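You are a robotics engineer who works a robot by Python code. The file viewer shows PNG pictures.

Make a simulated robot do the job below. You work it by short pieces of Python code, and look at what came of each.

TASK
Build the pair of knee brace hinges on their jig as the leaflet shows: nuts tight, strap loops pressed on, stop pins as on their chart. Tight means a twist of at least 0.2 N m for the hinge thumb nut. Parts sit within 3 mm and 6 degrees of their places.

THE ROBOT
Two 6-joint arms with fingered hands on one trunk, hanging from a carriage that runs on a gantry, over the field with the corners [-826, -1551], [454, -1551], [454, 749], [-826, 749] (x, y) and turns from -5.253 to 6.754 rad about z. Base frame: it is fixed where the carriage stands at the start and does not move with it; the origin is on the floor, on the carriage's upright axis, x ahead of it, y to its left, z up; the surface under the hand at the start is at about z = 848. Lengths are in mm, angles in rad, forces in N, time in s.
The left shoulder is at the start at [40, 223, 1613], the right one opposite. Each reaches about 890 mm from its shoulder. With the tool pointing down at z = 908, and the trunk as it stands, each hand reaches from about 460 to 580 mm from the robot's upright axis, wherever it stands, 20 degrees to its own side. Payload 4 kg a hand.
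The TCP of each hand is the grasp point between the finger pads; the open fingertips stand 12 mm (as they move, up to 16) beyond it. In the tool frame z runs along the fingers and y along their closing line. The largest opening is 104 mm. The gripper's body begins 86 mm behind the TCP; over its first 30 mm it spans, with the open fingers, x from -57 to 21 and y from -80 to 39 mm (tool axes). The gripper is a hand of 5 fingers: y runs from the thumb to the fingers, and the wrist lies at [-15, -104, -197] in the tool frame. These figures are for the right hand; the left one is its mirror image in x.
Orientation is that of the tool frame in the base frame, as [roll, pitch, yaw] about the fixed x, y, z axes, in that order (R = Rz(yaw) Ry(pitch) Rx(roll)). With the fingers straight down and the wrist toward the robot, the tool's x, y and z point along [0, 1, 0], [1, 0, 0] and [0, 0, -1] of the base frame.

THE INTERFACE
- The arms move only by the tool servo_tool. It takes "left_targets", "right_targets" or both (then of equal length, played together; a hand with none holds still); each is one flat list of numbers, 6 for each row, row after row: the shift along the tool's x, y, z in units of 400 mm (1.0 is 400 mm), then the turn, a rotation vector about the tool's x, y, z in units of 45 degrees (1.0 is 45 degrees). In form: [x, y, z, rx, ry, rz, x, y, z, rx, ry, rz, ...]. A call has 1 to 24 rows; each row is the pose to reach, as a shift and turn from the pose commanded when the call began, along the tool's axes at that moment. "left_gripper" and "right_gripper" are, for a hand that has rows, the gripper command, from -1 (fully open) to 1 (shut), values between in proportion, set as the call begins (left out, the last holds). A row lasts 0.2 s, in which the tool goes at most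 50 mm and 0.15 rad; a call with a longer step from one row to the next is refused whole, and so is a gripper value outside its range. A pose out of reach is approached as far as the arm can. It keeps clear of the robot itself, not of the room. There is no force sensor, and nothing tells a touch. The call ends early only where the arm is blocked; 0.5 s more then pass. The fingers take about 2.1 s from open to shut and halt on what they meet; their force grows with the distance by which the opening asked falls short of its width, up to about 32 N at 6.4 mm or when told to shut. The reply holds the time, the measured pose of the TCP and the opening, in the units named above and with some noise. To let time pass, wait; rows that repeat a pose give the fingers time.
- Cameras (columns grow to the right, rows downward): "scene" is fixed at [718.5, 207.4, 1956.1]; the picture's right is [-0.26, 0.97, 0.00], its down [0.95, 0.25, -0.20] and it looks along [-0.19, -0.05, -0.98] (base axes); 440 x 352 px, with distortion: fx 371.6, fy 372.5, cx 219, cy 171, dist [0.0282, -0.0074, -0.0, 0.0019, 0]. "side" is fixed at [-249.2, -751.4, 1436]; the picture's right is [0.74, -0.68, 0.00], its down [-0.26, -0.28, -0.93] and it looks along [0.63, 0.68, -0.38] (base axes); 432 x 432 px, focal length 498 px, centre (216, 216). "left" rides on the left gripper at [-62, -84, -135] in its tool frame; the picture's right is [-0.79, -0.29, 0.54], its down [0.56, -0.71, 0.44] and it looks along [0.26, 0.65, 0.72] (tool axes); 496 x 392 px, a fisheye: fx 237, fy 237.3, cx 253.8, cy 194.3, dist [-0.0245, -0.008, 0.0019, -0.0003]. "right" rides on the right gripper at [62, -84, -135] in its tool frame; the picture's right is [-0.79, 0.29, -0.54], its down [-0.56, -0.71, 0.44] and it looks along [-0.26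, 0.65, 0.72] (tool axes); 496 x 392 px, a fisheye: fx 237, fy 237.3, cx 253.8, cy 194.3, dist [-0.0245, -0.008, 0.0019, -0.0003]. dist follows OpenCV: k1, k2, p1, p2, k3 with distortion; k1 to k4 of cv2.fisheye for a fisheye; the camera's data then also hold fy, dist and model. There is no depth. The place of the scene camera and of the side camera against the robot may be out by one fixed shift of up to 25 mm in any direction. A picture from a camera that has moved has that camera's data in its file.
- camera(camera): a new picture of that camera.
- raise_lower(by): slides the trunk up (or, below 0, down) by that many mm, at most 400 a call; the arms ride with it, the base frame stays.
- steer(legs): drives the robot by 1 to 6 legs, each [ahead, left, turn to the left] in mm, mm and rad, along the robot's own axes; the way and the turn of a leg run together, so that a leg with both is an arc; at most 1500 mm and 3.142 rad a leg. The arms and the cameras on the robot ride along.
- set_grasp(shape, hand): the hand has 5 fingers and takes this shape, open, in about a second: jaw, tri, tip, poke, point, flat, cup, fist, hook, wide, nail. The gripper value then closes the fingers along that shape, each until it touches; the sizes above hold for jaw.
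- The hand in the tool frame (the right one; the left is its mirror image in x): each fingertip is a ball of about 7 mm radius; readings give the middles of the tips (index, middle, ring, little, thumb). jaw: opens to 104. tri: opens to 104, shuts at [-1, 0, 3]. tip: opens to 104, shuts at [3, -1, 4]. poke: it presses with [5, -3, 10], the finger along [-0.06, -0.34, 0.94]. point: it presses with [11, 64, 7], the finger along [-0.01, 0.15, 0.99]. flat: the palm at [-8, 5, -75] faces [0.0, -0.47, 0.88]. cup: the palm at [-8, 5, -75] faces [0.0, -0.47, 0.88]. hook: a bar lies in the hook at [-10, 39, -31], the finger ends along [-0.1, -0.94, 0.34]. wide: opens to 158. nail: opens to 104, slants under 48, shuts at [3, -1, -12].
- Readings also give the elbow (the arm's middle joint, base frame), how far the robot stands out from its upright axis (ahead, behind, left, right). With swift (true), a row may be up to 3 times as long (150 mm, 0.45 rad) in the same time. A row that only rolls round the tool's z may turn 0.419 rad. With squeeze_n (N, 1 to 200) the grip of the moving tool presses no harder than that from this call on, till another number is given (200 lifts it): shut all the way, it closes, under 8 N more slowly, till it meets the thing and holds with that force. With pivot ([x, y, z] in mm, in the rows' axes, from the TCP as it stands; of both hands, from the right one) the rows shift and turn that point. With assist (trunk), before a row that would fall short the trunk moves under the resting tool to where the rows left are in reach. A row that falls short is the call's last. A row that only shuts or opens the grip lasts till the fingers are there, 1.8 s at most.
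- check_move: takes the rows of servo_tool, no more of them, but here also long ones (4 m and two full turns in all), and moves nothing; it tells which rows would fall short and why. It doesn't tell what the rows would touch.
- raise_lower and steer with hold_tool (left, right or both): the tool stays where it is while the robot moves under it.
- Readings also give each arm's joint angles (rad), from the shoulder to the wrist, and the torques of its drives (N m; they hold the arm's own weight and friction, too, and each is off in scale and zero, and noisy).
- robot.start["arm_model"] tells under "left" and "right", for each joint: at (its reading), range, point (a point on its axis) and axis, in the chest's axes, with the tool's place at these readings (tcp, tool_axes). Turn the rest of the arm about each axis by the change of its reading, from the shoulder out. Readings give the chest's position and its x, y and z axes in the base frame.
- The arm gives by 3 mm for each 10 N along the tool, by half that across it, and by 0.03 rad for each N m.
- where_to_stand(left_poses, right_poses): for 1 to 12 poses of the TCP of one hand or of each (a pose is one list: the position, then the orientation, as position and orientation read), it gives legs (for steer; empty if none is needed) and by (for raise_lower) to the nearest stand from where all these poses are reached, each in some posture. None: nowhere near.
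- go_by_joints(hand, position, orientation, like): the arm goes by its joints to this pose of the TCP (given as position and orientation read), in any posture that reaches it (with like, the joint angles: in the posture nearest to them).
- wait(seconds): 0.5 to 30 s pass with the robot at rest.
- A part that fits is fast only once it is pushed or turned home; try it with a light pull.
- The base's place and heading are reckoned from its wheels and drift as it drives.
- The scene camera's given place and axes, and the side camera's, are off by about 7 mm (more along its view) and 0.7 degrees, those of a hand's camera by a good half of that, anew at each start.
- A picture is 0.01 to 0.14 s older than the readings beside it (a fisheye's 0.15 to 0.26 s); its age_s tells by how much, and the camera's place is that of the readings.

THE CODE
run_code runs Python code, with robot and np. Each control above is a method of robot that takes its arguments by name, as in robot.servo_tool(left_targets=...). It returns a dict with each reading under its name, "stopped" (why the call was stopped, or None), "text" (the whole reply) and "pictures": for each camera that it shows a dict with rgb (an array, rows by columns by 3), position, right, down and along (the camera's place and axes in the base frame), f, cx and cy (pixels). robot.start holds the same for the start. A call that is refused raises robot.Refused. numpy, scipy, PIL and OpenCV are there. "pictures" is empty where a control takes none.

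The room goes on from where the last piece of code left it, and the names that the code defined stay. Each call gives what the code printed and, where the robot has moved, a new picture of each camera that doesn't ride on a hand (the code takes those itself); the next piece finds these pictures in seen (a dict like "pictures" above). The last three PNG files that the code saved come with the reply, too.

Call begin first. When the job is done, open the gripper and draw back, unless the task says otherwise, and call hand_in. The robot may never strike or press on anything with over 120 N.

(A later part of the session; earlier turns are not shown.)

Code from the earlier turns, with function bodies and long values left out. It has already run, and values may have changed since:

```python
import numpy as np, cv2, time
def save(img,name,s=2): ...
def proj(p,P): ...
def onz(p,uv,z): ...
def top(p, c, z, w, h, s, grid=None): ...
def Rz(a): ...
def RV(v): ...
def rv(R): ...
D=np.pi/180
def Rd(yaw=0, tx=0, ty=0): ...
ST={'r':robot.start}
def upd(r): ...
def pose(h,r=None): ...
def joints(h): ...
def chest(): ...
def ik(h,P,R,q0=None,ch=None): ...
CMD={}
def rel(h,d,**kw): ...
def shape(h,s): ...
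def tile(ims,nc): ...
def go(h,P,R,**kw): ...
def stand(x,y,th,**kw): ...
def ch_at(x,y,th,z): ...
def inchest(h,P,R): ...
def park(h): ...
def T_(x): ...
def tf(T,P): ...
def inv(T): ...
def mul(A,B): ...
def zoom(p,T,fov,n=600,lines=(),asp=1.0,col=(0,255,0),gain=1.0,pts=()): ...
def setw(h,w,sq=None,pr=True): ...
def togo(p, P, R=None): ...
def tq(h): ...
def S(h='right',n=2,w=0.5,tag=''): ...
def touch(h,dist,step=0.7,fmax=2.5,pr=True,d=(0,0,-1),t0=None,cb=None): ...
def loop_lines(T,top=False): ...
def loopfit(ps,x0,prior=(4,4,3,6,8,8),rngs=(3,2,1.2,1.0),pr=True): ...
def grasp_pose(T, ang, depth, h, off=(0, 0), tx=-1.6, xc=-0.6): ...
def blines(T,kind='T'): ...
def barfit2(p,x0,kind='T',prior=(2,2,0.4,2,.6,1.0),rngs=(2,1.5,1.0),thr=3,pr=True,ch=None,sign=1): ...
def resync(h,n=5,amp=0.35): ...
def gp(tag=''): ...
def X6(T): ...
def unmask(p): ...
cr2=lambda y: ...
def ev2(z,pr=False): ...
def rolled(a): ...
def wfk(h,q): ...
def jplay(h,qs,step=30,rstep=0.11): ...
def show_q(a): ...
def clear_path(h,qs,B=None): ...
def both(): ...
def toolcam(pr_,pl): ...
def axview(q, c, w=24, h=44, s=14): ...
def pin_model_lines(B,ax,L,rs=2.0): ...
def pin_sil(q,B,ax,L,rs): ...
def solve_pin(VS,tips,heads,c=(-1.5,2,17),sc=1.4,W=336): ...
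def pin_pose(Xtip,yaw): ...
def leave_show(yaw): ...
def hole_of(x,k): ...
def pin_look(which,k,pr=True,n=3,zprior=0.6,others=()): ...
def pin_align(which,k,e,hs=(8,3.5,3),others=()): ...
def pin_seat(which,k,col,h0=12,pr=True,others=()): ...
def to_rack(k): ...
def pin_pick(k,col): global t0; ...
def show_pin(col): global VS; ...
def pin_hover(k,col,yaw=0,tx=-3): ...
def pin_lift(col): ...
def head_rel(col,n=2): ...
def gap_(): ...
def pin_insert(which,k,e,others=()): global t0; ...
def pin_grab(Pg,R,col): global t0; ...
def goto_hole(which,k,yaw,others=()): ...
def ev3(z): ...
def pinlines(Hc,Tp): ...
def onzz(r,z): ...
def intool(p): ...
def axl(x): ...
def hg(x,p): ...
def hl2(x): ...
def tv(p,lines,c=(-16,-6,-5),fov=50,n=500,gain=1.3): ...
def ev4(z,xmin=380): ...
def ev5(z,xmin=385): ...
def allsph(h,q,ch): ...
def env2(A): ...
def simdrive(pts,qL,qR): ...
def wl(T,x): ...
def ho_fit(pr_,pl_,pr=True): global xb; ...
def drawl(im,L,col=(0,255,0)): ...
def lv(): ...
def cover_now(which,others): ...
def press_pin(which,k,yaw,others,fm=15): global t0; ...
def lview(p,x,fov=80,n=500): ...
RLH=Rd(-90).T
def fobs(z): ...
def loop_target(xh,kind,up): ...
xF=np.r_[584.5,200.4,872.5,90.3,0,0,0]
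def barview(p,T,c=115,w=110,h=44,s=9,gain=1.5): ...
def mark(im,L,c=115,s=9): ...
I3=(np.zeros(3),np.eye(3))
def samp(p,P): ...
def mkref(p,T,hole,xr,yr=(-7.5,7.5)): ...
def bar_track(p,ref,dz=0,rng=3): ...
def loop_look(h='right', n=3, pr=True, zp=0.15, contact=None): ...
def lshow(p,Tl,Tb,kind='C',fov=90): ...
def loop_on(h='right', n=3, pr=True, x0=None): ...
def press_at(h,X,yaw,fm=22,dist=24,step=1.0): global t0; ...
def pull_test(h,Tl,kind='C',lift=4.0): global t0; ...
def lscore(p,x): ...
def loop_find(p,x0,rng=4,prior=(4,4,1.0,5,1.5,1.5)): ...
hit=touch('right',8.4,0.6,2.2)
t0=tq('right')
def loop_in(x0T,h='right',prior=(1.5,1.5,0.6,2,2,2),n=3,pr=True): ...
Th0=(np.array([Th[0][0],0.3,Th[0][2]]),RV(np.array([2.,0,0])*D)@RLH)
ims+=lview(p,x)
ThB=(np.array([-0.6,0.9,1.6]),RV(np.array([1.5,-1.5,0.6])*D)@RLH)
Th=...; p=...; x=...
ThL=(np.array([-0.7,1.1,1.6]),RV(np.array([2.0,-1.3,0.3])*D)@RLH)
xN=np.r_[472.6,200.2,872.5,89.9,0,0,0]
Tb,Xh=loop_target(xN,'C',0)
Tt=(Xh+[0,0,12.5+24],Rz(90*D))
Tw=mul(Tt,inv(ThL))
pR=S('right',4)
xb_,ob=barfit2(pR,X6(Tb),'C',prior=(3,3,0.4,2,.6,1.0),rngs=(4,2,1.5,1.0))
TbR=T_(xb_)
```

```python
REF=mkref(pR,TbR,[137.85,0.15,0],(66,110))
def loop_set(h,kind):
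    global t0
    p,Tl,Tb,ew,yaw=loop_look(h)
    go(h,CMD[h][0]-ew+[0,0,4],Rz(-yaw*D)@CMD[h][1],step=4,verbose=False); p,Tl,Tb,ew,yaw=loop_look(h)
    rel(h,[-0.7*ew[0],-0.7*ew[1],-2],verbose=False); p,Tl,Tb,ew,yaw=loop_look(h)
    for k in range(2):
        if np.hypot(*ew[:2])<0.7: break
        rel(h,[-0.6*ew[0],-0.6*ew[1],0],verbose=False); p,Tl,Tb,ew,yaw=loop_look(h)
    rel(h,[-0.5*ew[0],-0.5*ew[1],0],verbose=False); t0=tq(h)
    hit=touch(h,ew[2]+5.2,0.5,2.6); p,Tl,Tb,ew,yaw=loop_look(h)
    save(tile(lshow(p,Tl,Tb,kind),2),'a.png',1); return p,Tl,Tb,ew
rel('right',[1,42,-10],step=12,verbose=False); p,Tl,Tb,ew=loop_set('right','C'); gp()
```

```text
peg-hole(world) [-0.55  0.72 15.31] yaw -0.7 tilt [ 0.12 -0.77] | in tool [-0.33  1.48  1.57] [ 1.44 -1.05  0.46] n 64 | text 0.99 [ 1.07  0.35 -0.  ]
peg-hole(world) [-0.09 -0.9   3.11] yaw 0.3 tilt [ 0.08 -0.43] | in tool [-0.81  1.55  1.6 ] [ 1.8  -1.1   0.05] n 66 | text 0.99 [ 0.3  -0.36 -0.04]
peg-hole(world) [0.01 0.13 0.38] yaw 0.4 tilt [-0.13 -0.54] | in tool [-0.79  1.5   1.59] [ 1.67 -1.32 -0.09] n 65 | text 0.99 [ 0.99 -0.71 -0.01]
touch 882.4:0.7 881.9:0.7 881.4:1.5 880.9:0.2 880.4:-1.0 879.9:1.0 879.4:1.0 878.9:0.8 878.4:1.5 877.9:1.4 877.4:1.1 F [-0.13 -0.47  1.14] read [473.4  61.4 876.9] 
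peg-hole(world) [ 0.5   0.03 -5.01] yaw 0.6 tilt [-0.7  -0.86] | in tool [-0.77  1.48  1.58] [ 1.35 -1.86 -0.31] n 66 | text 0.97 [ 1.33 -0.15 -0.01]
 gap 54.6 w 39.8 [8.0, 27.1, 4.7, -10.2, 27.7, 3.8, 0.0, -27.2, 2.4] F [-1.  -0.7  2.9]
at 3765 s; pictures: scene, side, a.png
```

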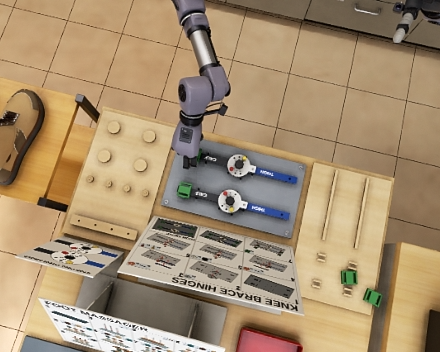

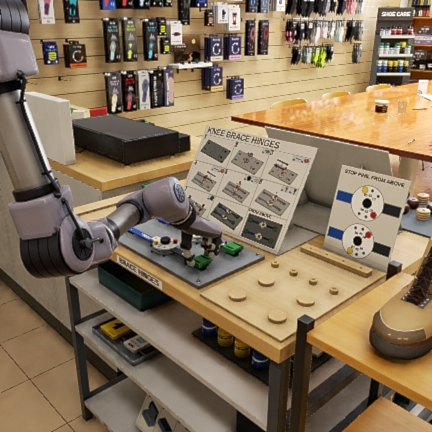

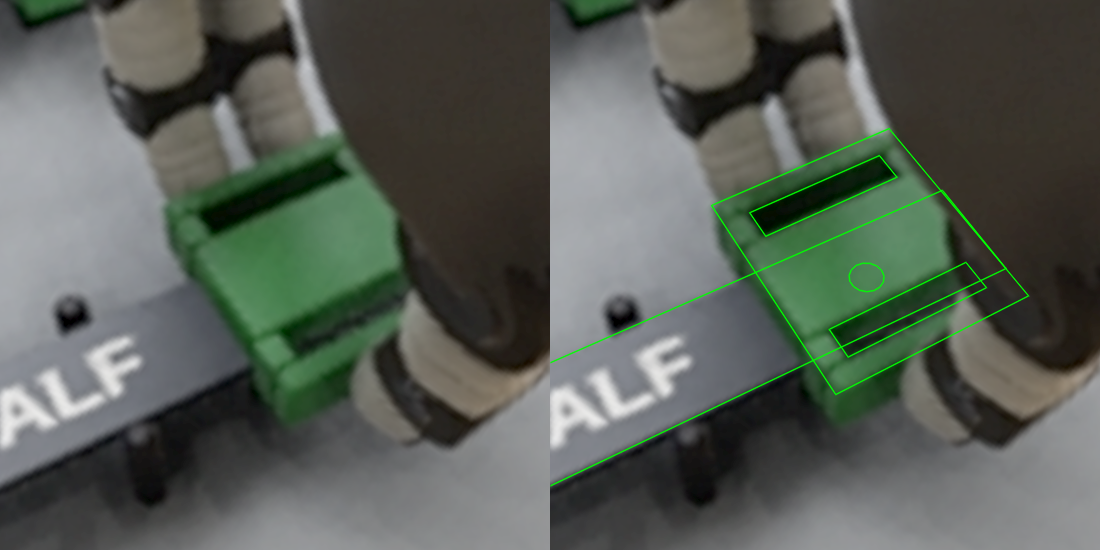

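```python
setw('right',58,sq=200,pr=False); rel('right',[0,0,14],step=4,verbose=False); p,Tl,Tb=loop_on()
assert abs(tf(inv(Tb),Tl[0])[2]-7.5)<2
rel('right',[0,0,22],step=8,verbose=False); shape('right','point'); Xl=Tl[0].copy(); Xl[2]=876.6; print(Xl)
pp=press_at('right',Xl+[-0.5,-1,0],0)
ThL=(np.array([0.3,0.3,-0.9]),RV(np.array([2.3,-0.8,0.6])*D)@RLH)
p,Tl,Tb=pull_test('right',Tl,lift=6.5)
```

```text
loop on bar [-0.36  0.52  7.42] rot [-0.7  -0.67  0.34] n 80 text 0.99 [ 1.31 -0.61 -0.02]
right point 0.2 [[12.4, 65.6, -0.9], [-10.1, -8.1, -52.4], [-25.8, -10.4, -57.5], [-42.2, -11.6, -61.7], [20.3, 33.0, -27.0]]
[474.47  60.68 876.6 ]
resync [ 0.83 -0.41  0.09] [-0.    0.09  0.18]
touch 886.6:2.9 885.6:2.6 884.6:1.7 883.6:3.9 882.6:2.6 881.6:2.6 880.6:5.1 879.6:7.7 878.6:9.7 877.6:13.9 876.6:13.7 875.6:14.3 874.6:15.3 873.6:15.4 872.6:19.5 871.6:17.6 870.6:22.3 F [-3.81 -0.79 22.27] read [410.6  48.5 880. ] HIT
[10.  63.2  0.5] tip-X [ 1.4  -0.09 -1.02]
right tri 97.3 [[11.6, 59.6, 3.2], [-10.7, 55.3, 4.6], [-25.8, -8.4, -56.7], [-41.6, -10.3, -62.7], [0.9, -56.1, 2.5]]
resync [-0.24  0.19 -0.23] [-0.04 -0.07 -0.2 ]
loop on bar [-0.23  0.14  8.72] rot [-0.05 -0.64  1.  ] n 82 text 0.98 [0.62 0.38 0.1 ]
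hand z 874.9 loop px [250.13 241.36] text px [184.05 208.25] 0.97 F [-0.68 -0.24  0.51]
hand z 877.2 loop px [249.81 241.33] text px [183.76 208.31] 0.96 F [ 0.12 -0.12 -0.92]
hand z 880.6 loop px [249.57 241.28] text px [183.53 208.89] 0.94 F [-0.19 -0.51 -1.07]
loop on bar [-0.2   0.55  8.13] rot [-0.58 -0.75  0.78] n 81 text 0.99 [0.48 0.46 0.16]
at 3807 s; pictures: scene, side, a.png
```

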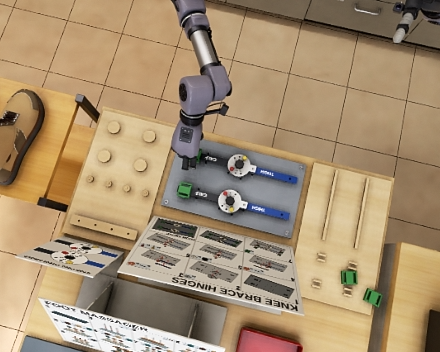

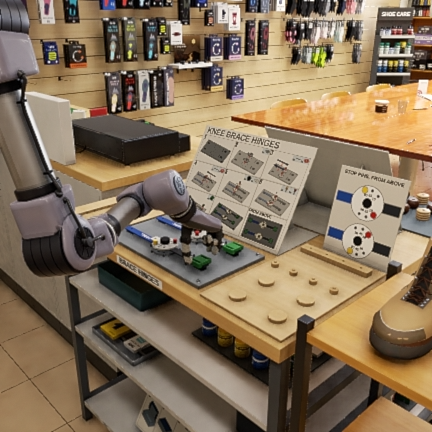

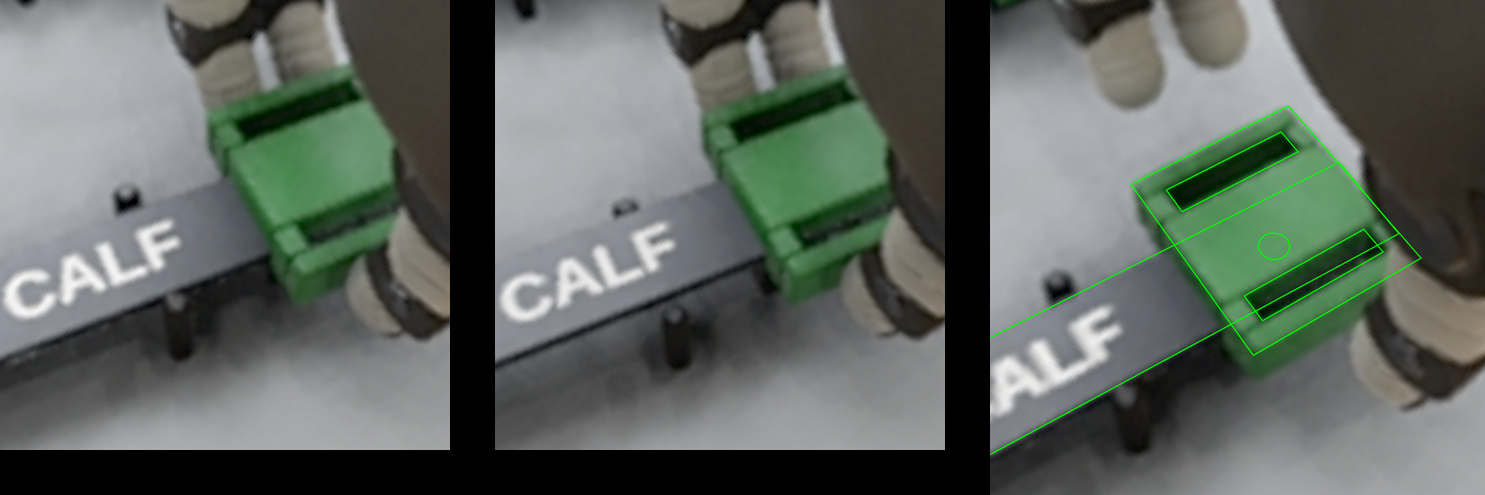

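```python
go('right',[474,62,960],Rd(0),step=15,verbose=False); park('right')
ps=seen['side']; print('white box',onz(ps,np.array([[38,166],[76,160]]),893),'black box',onz(ps,np.array([[74,146],[122,165],[190,152]]),893))
qW,e,m=ik('left',*inchest('left',[450,400,-440],Rd(30)),np.array([-0.09,0.3,0,1.96,0.1,-1.28,-0.64])); print(qW,e,m)
print(clear_path('left',[np.array([0.,0.3,0,2.2,1.3,-1.1,-1.3]),qW],allsph('right',joints('right'),chest())))
for nm,X,yaw,st in (('C',[709.5,581.3,860],-77.3,(118,459,-30)),('C2',[709.5,581.3,860],-77.3,(150,380,-20)),('D',[744,652,860],-102,(154,531,-30)),('D2',[744,652,860],78,(154,531,-30)),('D3',[744,652,860],-102,(170,620,-40))):
    ch=ch_at(st[0],st[1],st[2]*D,1421); q=qW
    for yy in np.linspace(st[2]+30,yaw,5): q,e,m=ik('left',np.array(X,float),Rd(yy),q,ch)
    A=allsph('left',q,ch); print(nm,q,round(e,1),round(m,2),'spheres',A[[4,7,8,10,12],:3].round().tolist())
```

```text
right at [ 310.6   50.3 1025.5] dev [ 0.81 -2.83 -0.6 ] rotdev(deg) [ 0.3   0.15 -0.06] w 59.0 t 3811.5
white box [[ 497.46 1069.98  893.  ]
 [ 646.   1048.28  893.  ]] black box [[ 749.84 1261.54  893.  ]
 [ 742.45  863.04  893.  ]
 [1061.24  834.94  893.  ]]
[-0.06  0.31  0.    1.95 -0.05 -1.34  0.63] 2.301340480312574e-13 0.46353310679388937
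(362, 66)
C [ 0.07  0.54  0.    1.44  1.08 -1.15 -1.02] 0.0 0.69 spheres [[631.0, 650.0, 995.0], [701.0, 686.0, 1057.0], [396.0, 760.0, 1128.0], [549.0, 723.0, 1093.0], [701.0, 686.0, 1057.0]]
C2 [ 0.14  0.49  0.    1.39  1.08 -1.27 -1.18] 0.0 0.64 spheres [[631.0, 650.0, 995.0], [701.0, 686.0, 1057.0], [387.0, 703.0, 1125.0], [544.0, 695.0, 1091.0], [701.0, 686.0, 1057.0]]
D [ 0.24  0.51  0.    1.24  1.14 -1.44 -1.48] 0.0 0.57 spheres [[701.0, 747.0, 995.0], [780.0, 751.0, 1057.0], [472.0, 799.0, 1137.0], [626.0, 775.0, 1097.0], [780.0, 751.0, 1057.0]]
D2 [ 0.28  0.04  0.    1.14 -0.57 -1.62  1.9 ] 0.0 0.19 spheres [[787.0, 557.0, 995.0], [708.0, 553.0, 1057.0], [414.0, 655.0, 1099.0], [561.0, 604.0, 1078.0], [708.0, 553.0, 1057.0]]
D3 [ 0.04  0.57  0.    1.47  1.18 -1.28 -1.24] 0.0 0.72 spheres [[701.0, 747.0, 995.0], [780.0, 751.0, 1057.0], [495.0, 880.0, 1133.0], [638.0, 816.0, 1095.0], [780.0, 751.0, 1057.0]]
at 3811 s; pictures: scene, side
```

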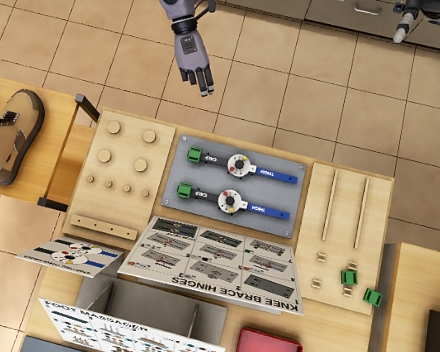

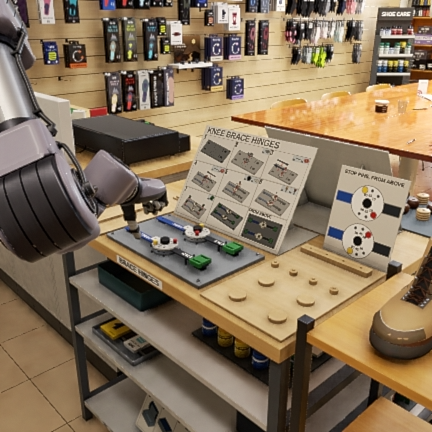

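```python
jplay('left',[np.array([0.,0.3,0,2.2,1.3,-1.1,-1.3]),qW]); shape('left','tri'); setw('left',70,sq=200,pr=False)
stand(-117,300,-30*D); print(pose('left')[0],pose('right')[0]); stand(-117,459,-30*D); stand(118,459,-30*D)
go('left',[709.5,581,960],Rd(-40),step=20,verbose=False); go('left',[709.5,581,915],Rd(-77),step=15,verbose=False); resync('left'); pC1=S('left',3)
xC=loop_find(pC1,[709.5,581.3,859.4,12.8,0,0],rng=3)
save(tile([zoom(pC1,[725,610,860],240,600,gain=1.3),zoom(pC1,xC[:3],90,600,lines=loop_lines(T_(xC),True),gain=1.3)],2),'a.png',1)
```

```text
rows 29 min z 981
left [-0.07  0.32  0.    1.95 -0.05 -1.34  0.63] [ 67.6 756.7 979.1]
left tri 102.6 [[-9.7, 53.5, 4.2], [9.6, 59.3, 4.3], [25.8, -7.2, -55.8], [42.3, -10.3, -61.1], [0.1, -59.2, 2.8]]
drive None [-116.0, 295.5, -0.513] [-118.0, 296.4, 1421.1]
[469.5 423.7 980.5] [ -20.7 -141.3 1025.5]
drive None [-117.4, 460.5, -0.516] [-116.9, 459.8, 1421.0]
drive None [121.6, 460.0, -0.51] [119.2, 458.2, 1421.6]
resync [-0.58 -1.42 -0.55] [-0.09 -0.02 -0.05]
loop [710.33 579.6  858.92  12.98  -0.77  -0.06] (np.float64(0.35534137994551485), 81)
at 3836 s; pictures: scene, side, a.png
```

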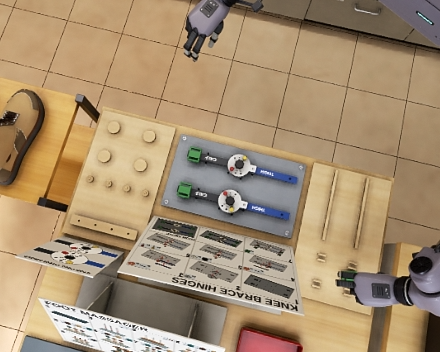

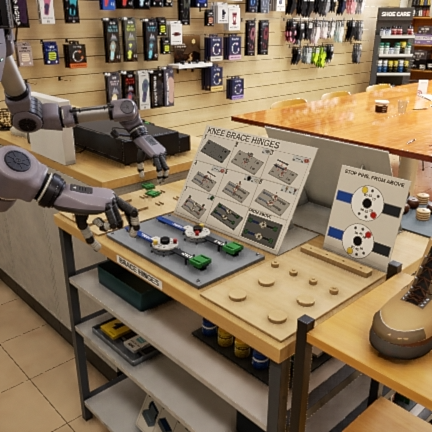

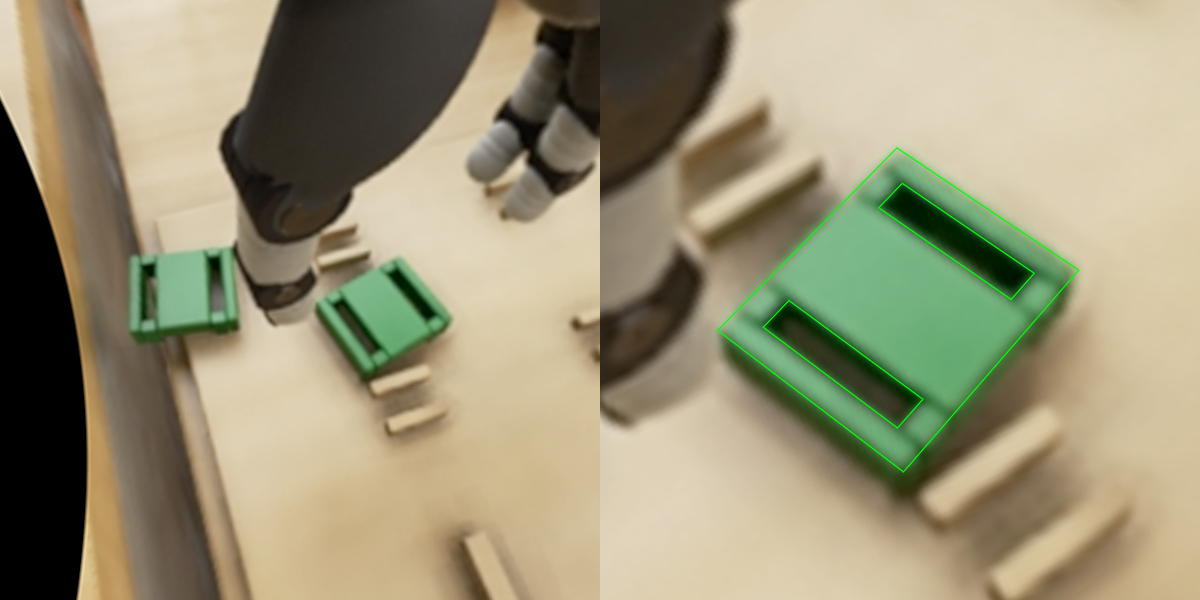

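```python
def unmask(p):
    q=dict(p); m=p['occ'].copy(); sg=1 if p['h']=='right' else -1
    for X in tf(p['T'],p['tips'][[0,1]]+[2*sg,-1,-1]):
        uv=proj(p,X); cv2.circle(m,tuple(int(v) for v in uv.round()),int(12*237/np.linalg.norm(X-p['position'])),0,-1)
    q['occ']=m; return q
def gpl(tag=''):
    t=np.array(ST['r']['left_fingertips'])[[0,1,4]]; print(tag,'gap %.1f w %.1f'%((t[0,1]+t[1,1])/2-t[2,1],ST['r']['left_width']),t.ravel().round(1).tolist())
setw('left',54,pr=True)
xc0=np.r_[xC[:2],859.2,xC[3],0,0]; Pg,Rg=grasp_pose(T_(xc0),-90,3.0,'left',xc=0); print(Pg,Rg[:,1])
go('left',*togo(pC1,Pg+[0,0,12],Rg),step=8,verbose=False); p=S('left',3); x=loop_find(p,xc0,rng=1.5,prior=(2,2,0.3,2,1,1)); print(tf(inv(p['T']),x[:3]))
save(tile(lview(p,x,100,550),2),'a.png',1); pC2=p; xC2=x
```

```text
left w 53.0 idx [-9.6 34.2  4.3] mid [10.4 34.2  4.3] thumb [  0.4 -34.6   3.1]
[710.31 579.69 859.6 ] [ 0.22 -0.97  0.03]
loop [710.57 579.69 858.9   13.54  -0.29   0.33] (np.float64(0.3959830121578759), 81)
[-0.51 -0.38 11.41]
at 3840 s; pictures: scene, side, a.png
```

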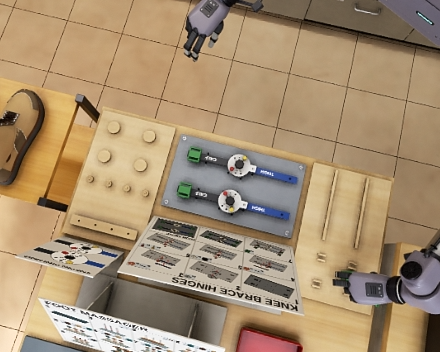

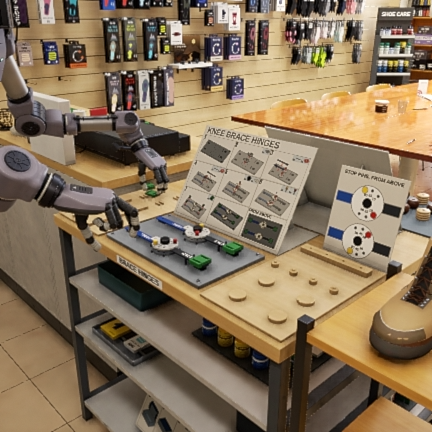

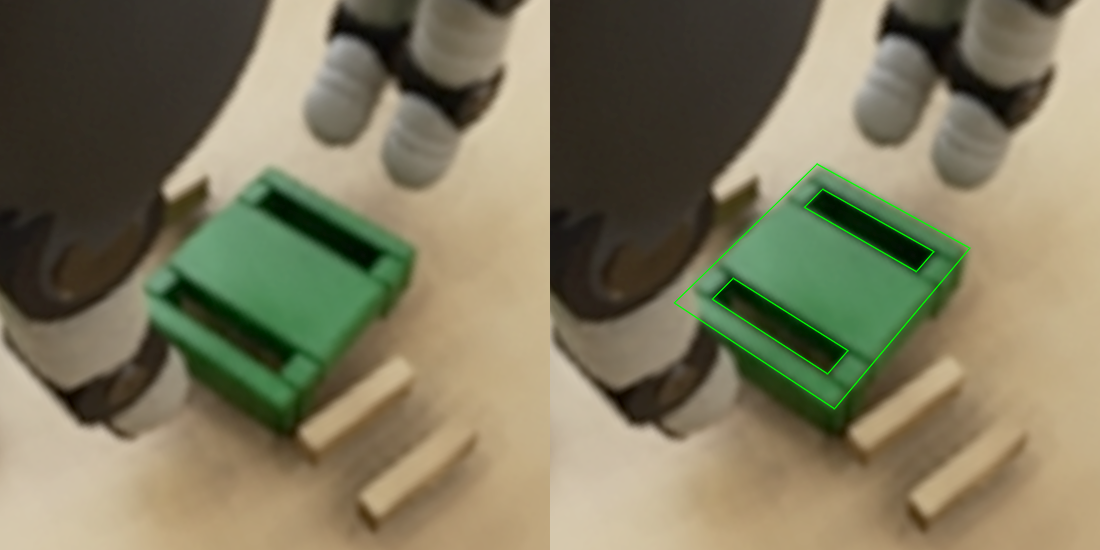

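```python
rel('left',CMD['left'][1]@[-0.5,-0.5,0]+[0,0,-5],step=2,verbose=False); hit=touch('left',9,0.6,2.2)
p=S('left',3); x,ob=loopfit([unmask(p)],xC2,prior=(2,2,0.3,2,1,1)); Th=mul(inv(p['T']),T_(x)); print(Th[0])
if hit: rel('left',[0,0,0.5],verbose=False)
for w in (45,36): setw('left',w,sq=8,pr=False); gpl()
Th0=(np.array([Th[0][0],0.3,Th[0][2]]),RV(np.array([1.6,0,0])*D)@RLH); p,x,Th=loop_in(Th0,'left',prior=(1.5,1.5,0.15,1.5,1,1)); ims=lview(p,x)
rel('left',[0,0,25],step=4,verbose=False); gpl(); p,x,Th=loop_in(Th,'left',prior=(1.5,1.5,0.15,1.5,1,1)); ims+=lview(p,x)
upd(robot.wait(seconds=4)); p,x,Th2=loop_in(Th,'left',prior=(1.5,1.5,0.15,1.5,1,1))
save(tile(ims,2),'a.png',1)
```

```text
touch 865.6:-0.1 865.0:-1.3 864.4:0.1 863.8:-0.1 863.2:-0.8 862.6:-1.2 862.0:-0.8 861.4:0.3 860.8:-0.1 860.2:3.1 859.6:5.3 F [-1.06  0.28  5.28] read [710.9 580.2 860.1] HIT
edge [709.86 579.29 858.86  12.55  -0.49   0.83] n 80 med 0.24 inl 0.84 sd [0.17 0.14 0.26 0.33 0.38 0.53]
[-0.48  1.1   1.65]
 gap 62.2 w 45.5 [-8.3, 30.1, 5.3, 10.0, 30.4, 3.9, 0.2, -32.0, 2.6]
 gap 55.0 w 36.7 [-7.7, 23.6, 3.7, 9.1, 25.2, 3.8, -0.4, -30.6, 3.1]
loop in tool [ 0.95 -1.46  1.63] rot [ 0.88 -0.26  1.41] n 71 world [710.48 582.88 858.3   11.63  -0.62   0.15]
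 gap 53.3 w 36.2 [-7.7, 23.6, 3.7, 9.9, 25.2, 3.8, 0.0, -28.9, 2.8]
loop in tool [ 0.99 -1.39  1.7 ] rot [ 1.03 -0.78  1.68] n 71 world [710.83 581.79 883.05  11.35  -0.76   0.67]
loop in tool [ 0.83 -1.24  1.79] rot [ 1.8  -0.97  1.53] n 71 world [710.71 581.64 882.9   11.5   -0.05   1.02]
at 3857 s; pictures: scene, side, a.png
```

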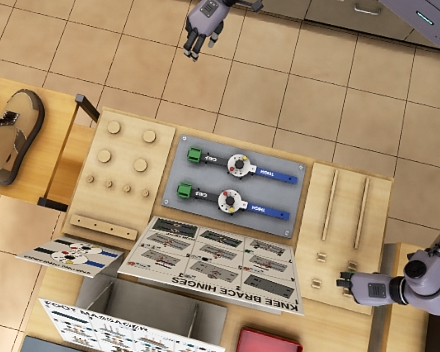

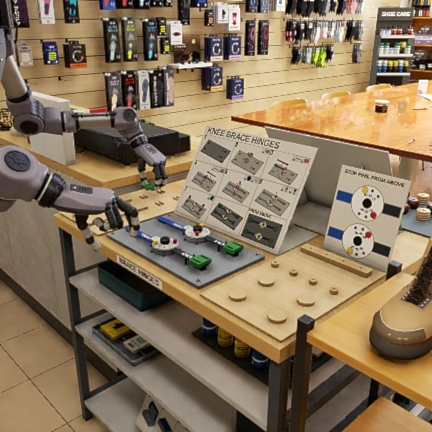

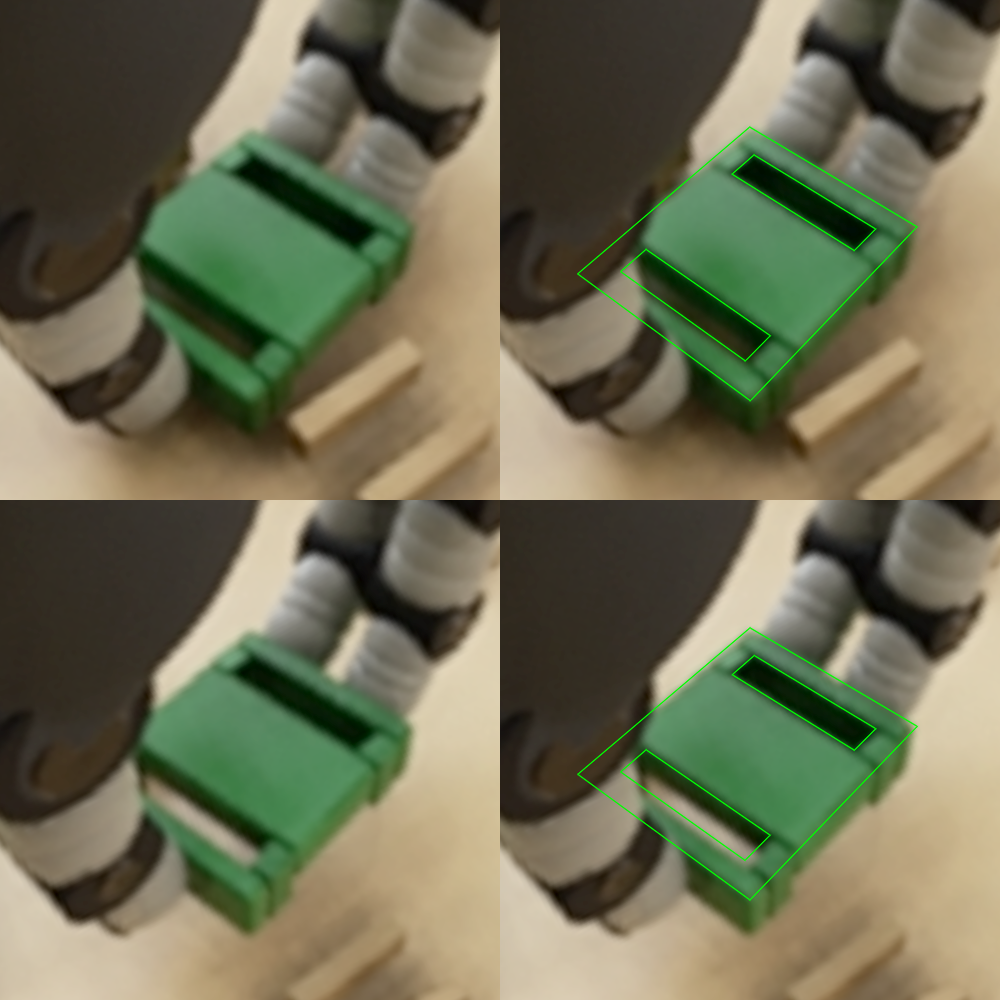

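```python
ThL=(np.array([0.9,-1.3,1.7]),RV(np.array([1.4,-0.7,1.5])*D)@RLH)
go('left',[705,580,945],Rd(-60),step=12,verbose=False); go('left',[705,580,945],Rd(0),step=12,verbose=False)
stand(-5,459,-30*D); stand(-5,237,-30*D)
Tb,Xh=loop_target(xF,'T',0); print(Xh,pose('left')[0])
Tt=(Xh+[0,0,12.5+26],Rz(90*D)); Tw=mul(Tt,inv(ThL))
go('left',Tw[0]+[0,42,0],Tw[1],step=12,verbose=False); resync('left'); pR=S('left',4); gpl()
xb_,ob=barfit2(pR,X6(Tb),'T',prior=(3,3,0.4,2,.6,1.0),rngs=(4,2,1.5,1.0)); TbR=T_(xb_)
save(tile([barview(pR,TbR,c=125,w=130,s=8),mark(barview(pR,TbR,c=125,w=130,s=8),blines(I3,'T'),c=125,s=8)],1),'a.png',1)
```

```text
drive None [-4.8, 461.0, -0.519] [-3.9, 459.5, 1421.9]
drive None [-2.7, 235.1, -0.517] [-2.8, 237.5, 1420.7]
[583.67 358.4  862.8 ] [580.7 354.4 944.4]
resync [1.01 1.24 1.48] [-0.28  0.14 -0.29]
 gap 54.3 w 37.4 [-8.2, 23.9, 3.3, 9.9, 25.2, 3.8, 0.7, -29.8, 2.8]
part [585.33 198.45 862.7   90.26  -0.47   0.18] edges 85 inl 0.84 holes [] hres 0.00 sd [0.21 0.23 0.38 0.16 0.31 0.76]
at 3872 s; pictures: scene, side, a.png
```

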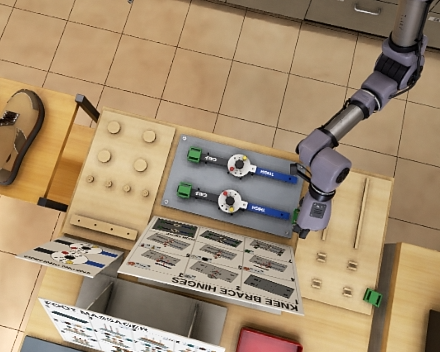

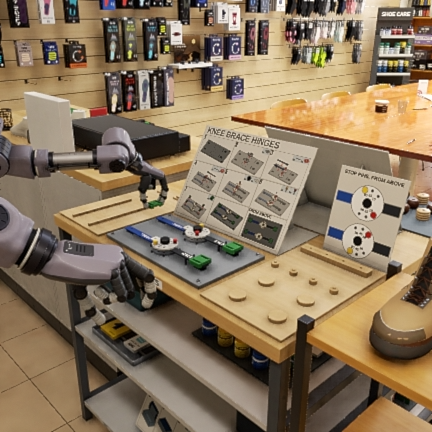

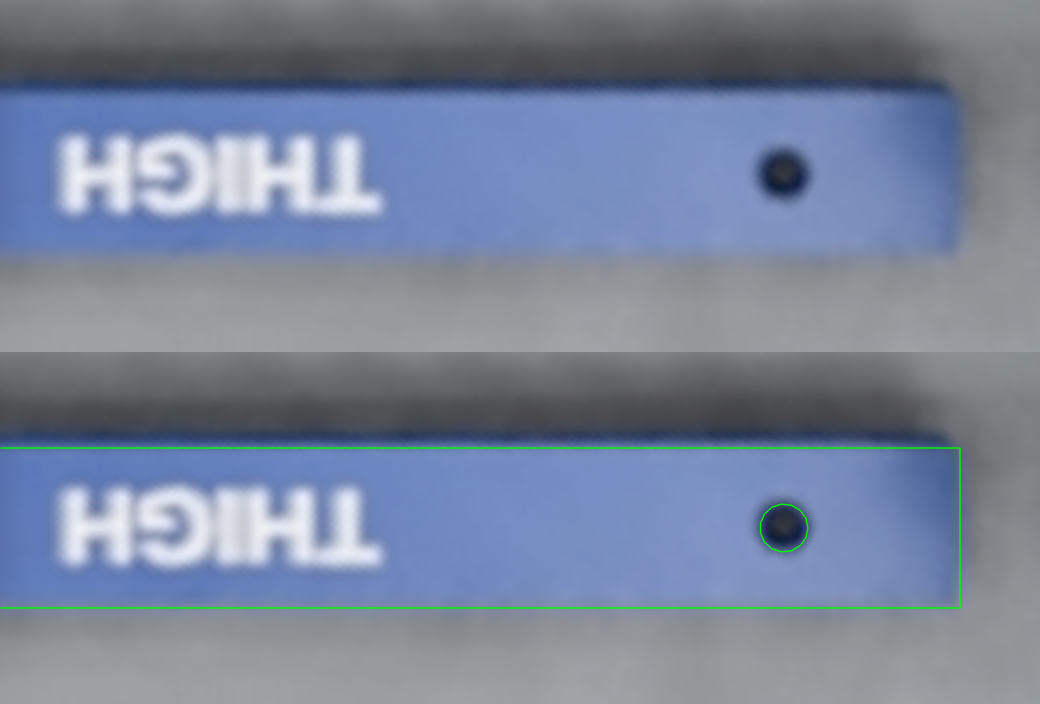

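```python
REF=mkref(pR,TbR,[158.05,0.25,0],(64,114))
def loop_look(h='right',n=3,pr=True,zp=0.15):
    p=S(h,n); q=unmask(p)
    x0=X6(mul(p['T'],ThL)); x,ob=loopfit([q],x0,prior=(1.5,1.5,zp,1.5,0.7,0.7),rngs=(2.5,1.5,1.0),pr=False); Tl=T_(x); Th=mul(inv(p['T']),Tl)
    Tb,sc,z=bar_track(p,REF); peg=tf(Tl,[0,0,-12.5]); e=tf(inv(Tb),peg)-REF['hole']
    yaw=(x[3]-X6(Tb)[3]+90)%180-90; ew=Tb[1]@e
    if pr: print('peg-hole(world)',ew,'yaw %.1f'%yaw,'tilt',x[4:],'| in tool',Th[0],rv(Th[1]@RLH.T)/D,'n',ob[0][2].sum(),'| text %.2f'%sc,z)
    assert sc>0.85 and ob[0][2].sum()>40
    return p,Tl,Tb,ew,yaw
rel('left',[0,-43,-12],step=12,verbose=False); p,Tl,Tb,ew=loop_set('left','T'); gpl()
```

```text
peg-hole(world) [-0.62 -0.03 16.83] yaw 0.2 tilt [-0.36  0.11] | in tool [ 0.57 -1.72  1.72] [ 1.39 -0.77  0.73] n 71 | text 0.99 [ 0.71 -1.31 -0.  ]
peg-hole(world) [1.15 0.8  3.05] yaw 0.5 tilt [-0.06  0.17] | in tool [ 0.66 -1.16  1.74] [ 1.47 -0.45  0.47] n 69 | text 0.97 [ 0.62  0.27 -0.  ]
peg-hole(world) [-0.26  0.83  0.45] yaw -0.9 tilt [-0.22 -0.12] | in tool [ 0.97 -1.48  1.69] [ 1.18 -0.6   1.89] n 68 | text 0.97 [ 0.8   0.04 -0.01]
peg-hole(world) [-0.37 -0.28  0.38] yaw -0.6 tilt [-0.16 -0.2 ] | in tool [ 0.79 -1.82  1.71] [ 1.12 -0.5   1.58] n 66 | text 0.97 [ 0.67 -0.62 -0.02]
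touch 877.2:-0.2 876.7:2.5 876.2:3.0 F [-0.75  0.09  3.03] read [587.7 356.9 875.7] HIT
peg-hole(world) [ 0.65 -0.03  0.17] yaw -0.2 tilt [0.   0.33] | in tool [ 0.78 -1.62  1.73] [ 1.56 -0.42  1.26] n 68 | text 0.97 [ 0.88 -0.41 -0.01]
 gap 53.0 w 34.9 [-8.0, 22.8, 3.5, 9.8, 23.9, 4.2, -0.3, -29.6, 2.4]
at 3882 s; pictures: scene, side, a.png
```

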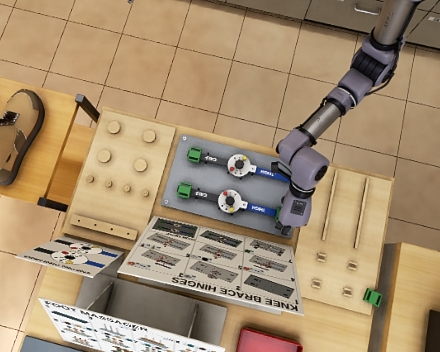

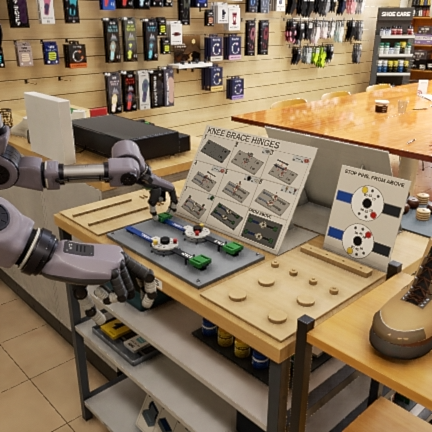

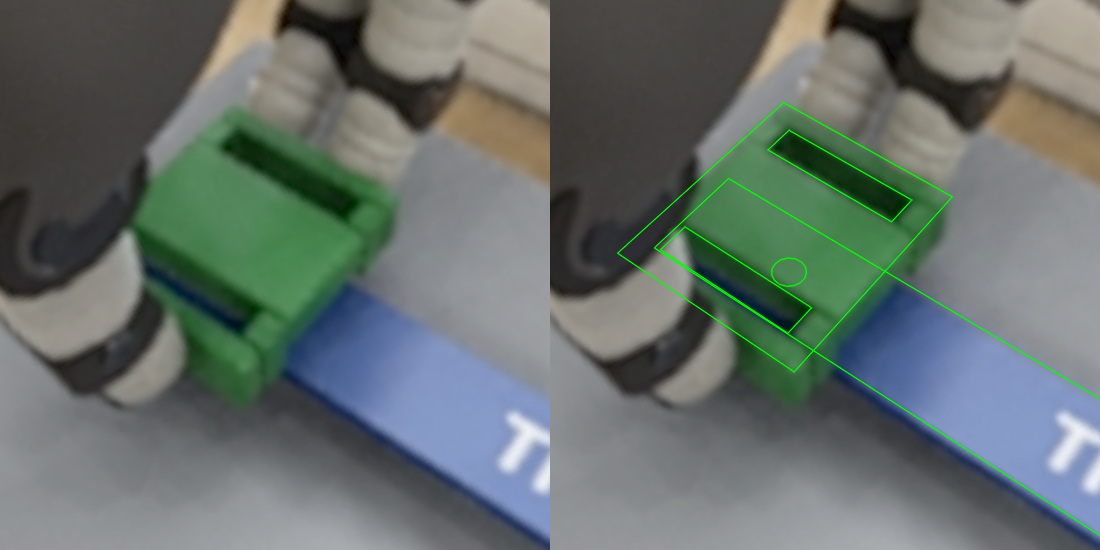

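```python
rel('left',[0,0,2.2],verbose=False); rel('left',[-1.0,0,0],verbose=False); p,Tl,Tb,ew,yaw=loop_look('left'); t0=tq('left')
hit=touch('left',6.5,0.5,2.6); p,Tl,Tb,ew,yaw=loop_look('left'); gpl()
save(tile(lshow(p,Tl,Tb,'T'),2),'a.png',1)
```

```text
peg-hole(world) [-0.4  -0.63  1.43] yaw 0.7 tilt [-0.66  0.05] | in tool [ 0.3  -2.19  1.73] [ 1.38 -1.01  0.23] n 69 | text 0.97 [ 0.61 -1.06  0.03]
touch 877.9:-0.3 877.4:0.4 876.9:0.9 876.4:0.0 875.9:1.3 875.4:0.2 874.9:0.9 874.4:0.0 873.9:0.5 873.4:2.0 872.9:4.2 F [-2.31 -0.73  4.2 ] read [586.2 357.4 872.1] HIT
peg-hole(world) [-0.93 -0.41 -3.4 ] yaw 0.3 tilt [-0.19  0.47] | in tool [ 0.1  -1.9   1.72] [ 1.68 -0.58  0.7 ] n 65 | text 0.96 [ 1.44 -0.23 -0.01]
 gap 50.5 w 31.9 [-7.2, 21.8, 4.5, 9.8, 23.0, 4.2, -0.2, -28.1, 3.8]
at 3889 s; pictures: scene, side, a.png
```

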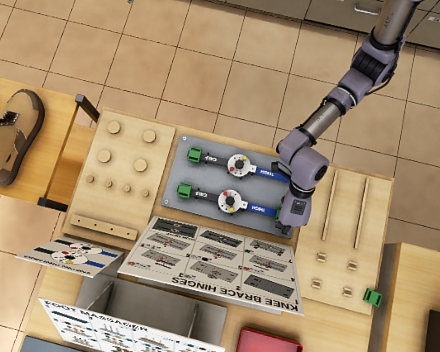

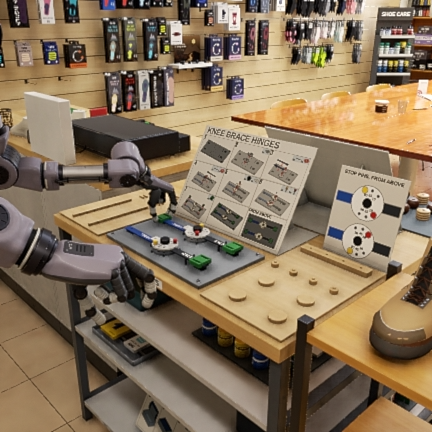

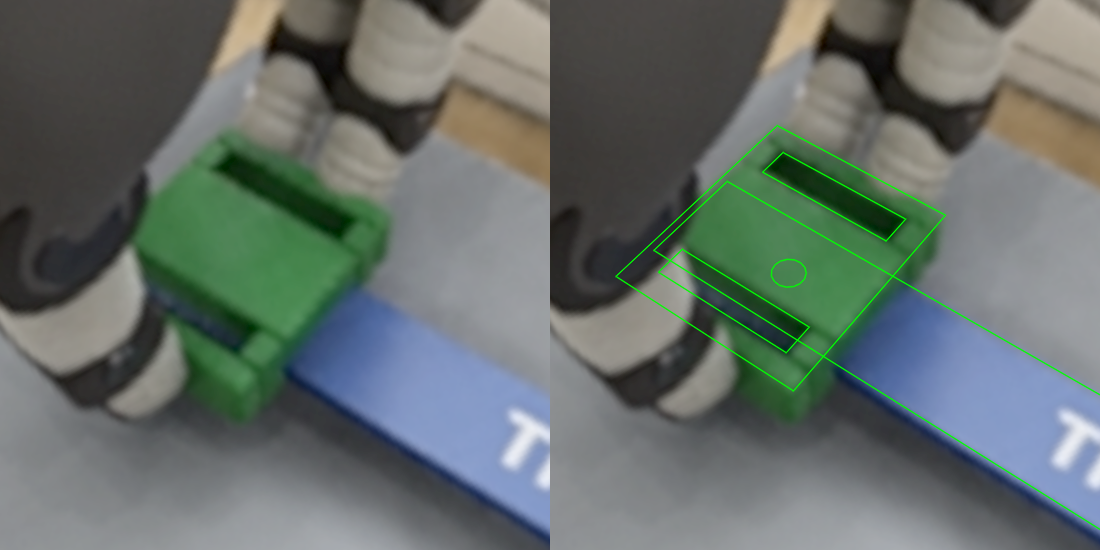

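```python
setw('left',58,sq=200,pr=False); rel('left',[0,0,14],step=4,verbose=False); p,Tl,Tb=loop_on('left'); ims=lshow(p,Tl,Tb,'T')
assert abs(tf(inv(Tb),Tl[0])[2]-7.8)<2
rel('left',[0,0,22],step=8,verbose=False); shape('left','point'); Xl=Tl[0].copy(); Xl[2]=871.1; print(Xl)
pp=press_at('left',Xl+[-0.5,0.5,0],0); ims+=[zoom(pp,Xl,110,550,gain=1.4)]
save(tile(ims,3),'b.png',0.9)
```

```text
loop on bar [-0.32  0.34  8.24] rot [-1.02 -0.97  0.07] n 85 text 0.99 [ 0.45 -0.81  0.01]
left point 0.0 [[-11.6, 64.9, -0.7], [9.8, -8.5, -52.9], [25.6, -9.8, -58.9], [42.7, -11.9, -59.7], [-18.5, 32.5, -26.7]]
[584.85 356.69 871.1 ]
resync [ 1.04 -0.11 -0.63] [ 0.44 -0.09  0.24]
touch 881.1:-0.6 880.1:-0.9 879.1:-0.6 878.1:0.1 877.1:2.3 876.1:4.4 875.1:5.9 874.1:7.2 873.1:12.0 872.1:14.2 871.1:15.6 870.1:17.9 869.1:18.8 868.1:20.9 867.1:22.4 F [-3.8   2.03 22.36] read [522.5 368.  873.7] HIT
[-11.   62.5  -0.4] tip-X [ 2.89 -0.47 -1.76]
at 3910 s; pictures: scene, side, b.png
```

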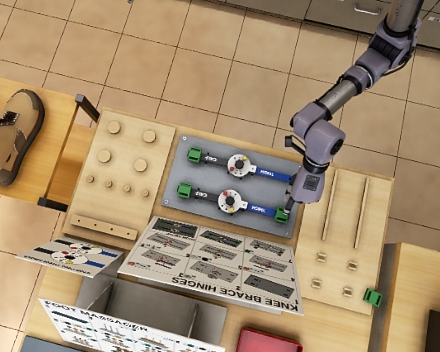

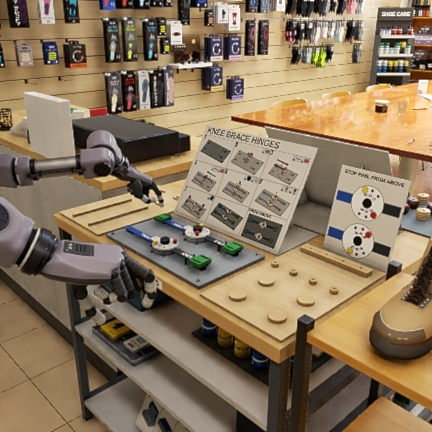

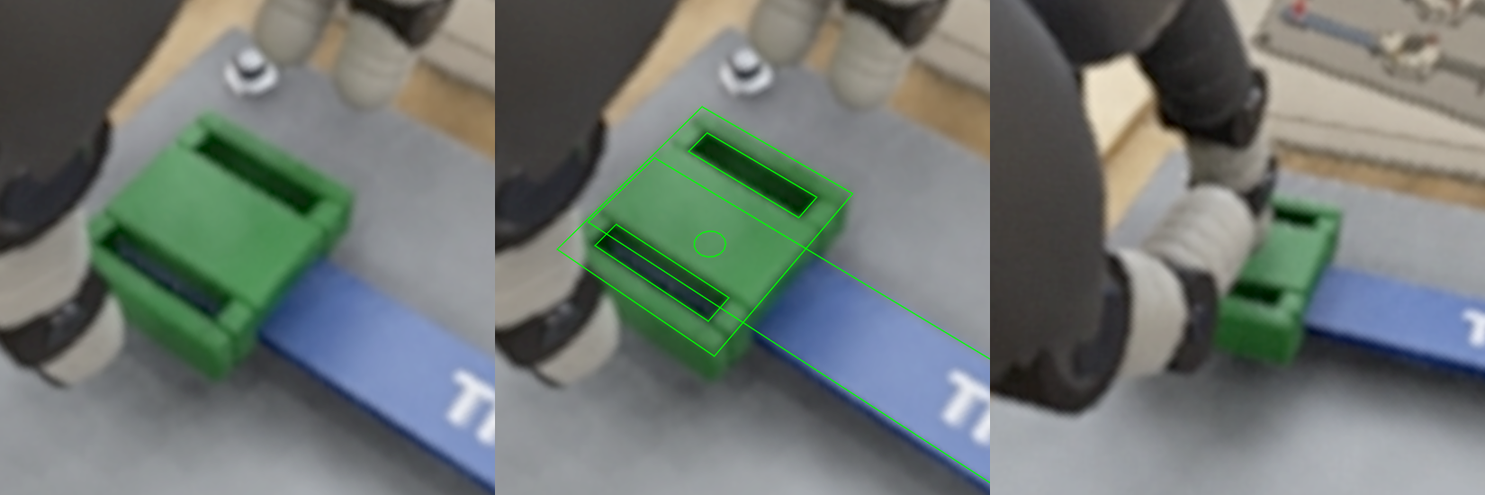

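```python
ThL=(np.array([0.3,-0.5,-0.9]),RV(np.array([1.6,0,0])*D)@RLH)
p,Tl,Tb=pull_test('left',Tl,kind='T',lift=6.5)
```

```text
left tri 94.4 [[-11.0, 59.8, 2.9], [10.1, 50.8, 4.0], [26.0, -7.2, -55.9], [41.9, -10.9, -60.9], [-1.1, -55.9, 2.8]]
resync [-0.82 -0.79 -0.07] [-0.36  0.13  0.03]
loop on bar [-0.56 -0.29  8.05] rot [-0.85 -0.7  -0.26] n 85 text 0.99 [ 0.13 -0.32 -0.08]
hand z 869.6 loop px [248.79 247.  ] text px [337.03 196.87] 0.97 F [ 1.76  0.22 -1.27]
hand z 872.2 loop px [248.98 246.58] text px [337.1  197.03] 0.96 F [ 0.87  0.   -2.29]
hand z 875.1 loop px [248.67 246.96] text px [337.48 197.8 ] 0.93 F [ 1.01  0.01 -2.2 ]
loop on bar [-0.56  0.21  9.55] rot [-0.95 -1.21 -0.48] n 87 text 0.99 [ 0.7  -2.13 -0.16]
at 3931 s; pictures: scene, side, a.png
```

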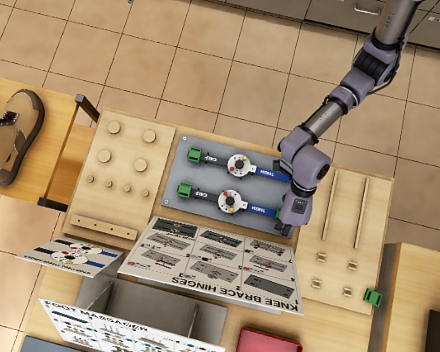

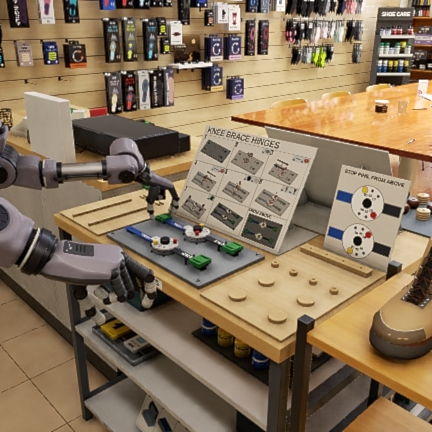

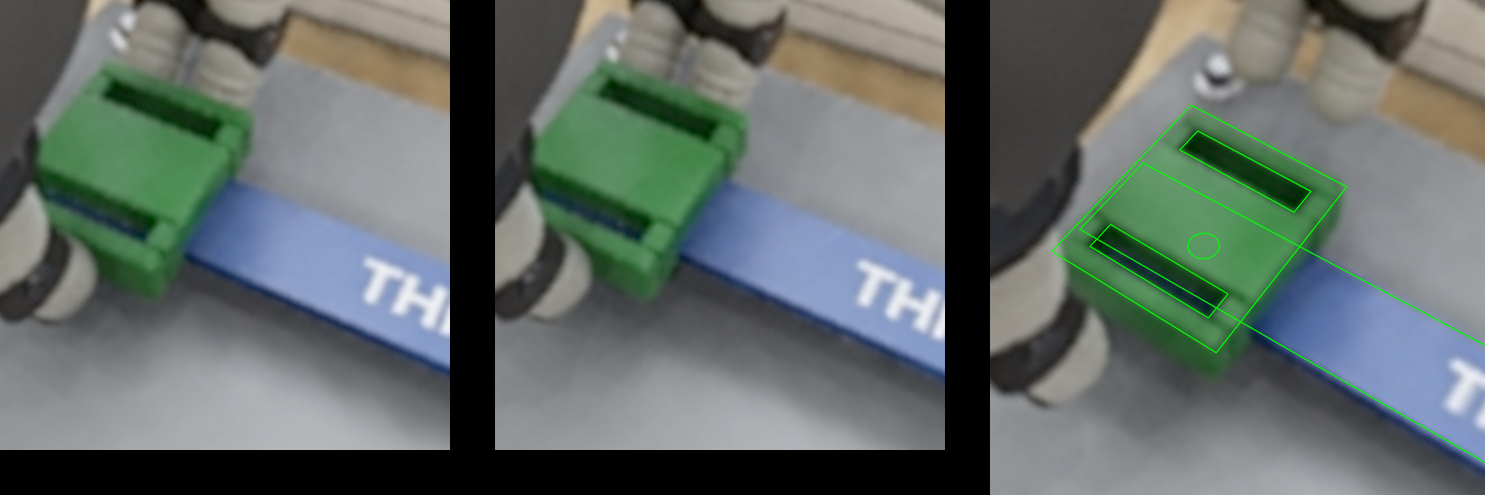

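```python
go('left',[586,358,965],Rd(0),step=15,verbose=False); stand(-5,531,-30*D); stand(154,531,-30*D); print(pose('left')[0],pose('right')[0])
setw('left',70,sq=200,pr=False)
go('left',[760,655,950],Rd(-12),step=15,verbose=False); resync('left'); pD1=S('left',3)
go('left',[770,630,950],Rd(-90),step=15,verbose=False); pD2=S('left',3)
save(tile([zoom(pD1,[744,660,860],200,600,gain=1.3),zoom(pD2,[744,660,860],200,600,gain=1.3)],2),'a.png',1)
save(tile([top(pD1,[744,660],859,140,140,4.2,20),top(pD2,[744,660],859,140,140,4.2,20)],2),'b.png',1)
```

```text
drive None [-7.1, 534.7, -0.508] [-6.0, 531.0, 1420.7]
drive None [150.7, 532.6, -0.504] [151.2, 532.8, 1422.0]
[738.3 659.5 965. ] [ 251.4   96.3 1026.6]
resync [0.93 0.63 0.6 ] [ 0.11 -0.06  0.09]
at 3945 s; pictures: scene, side, a.png, b.png
```

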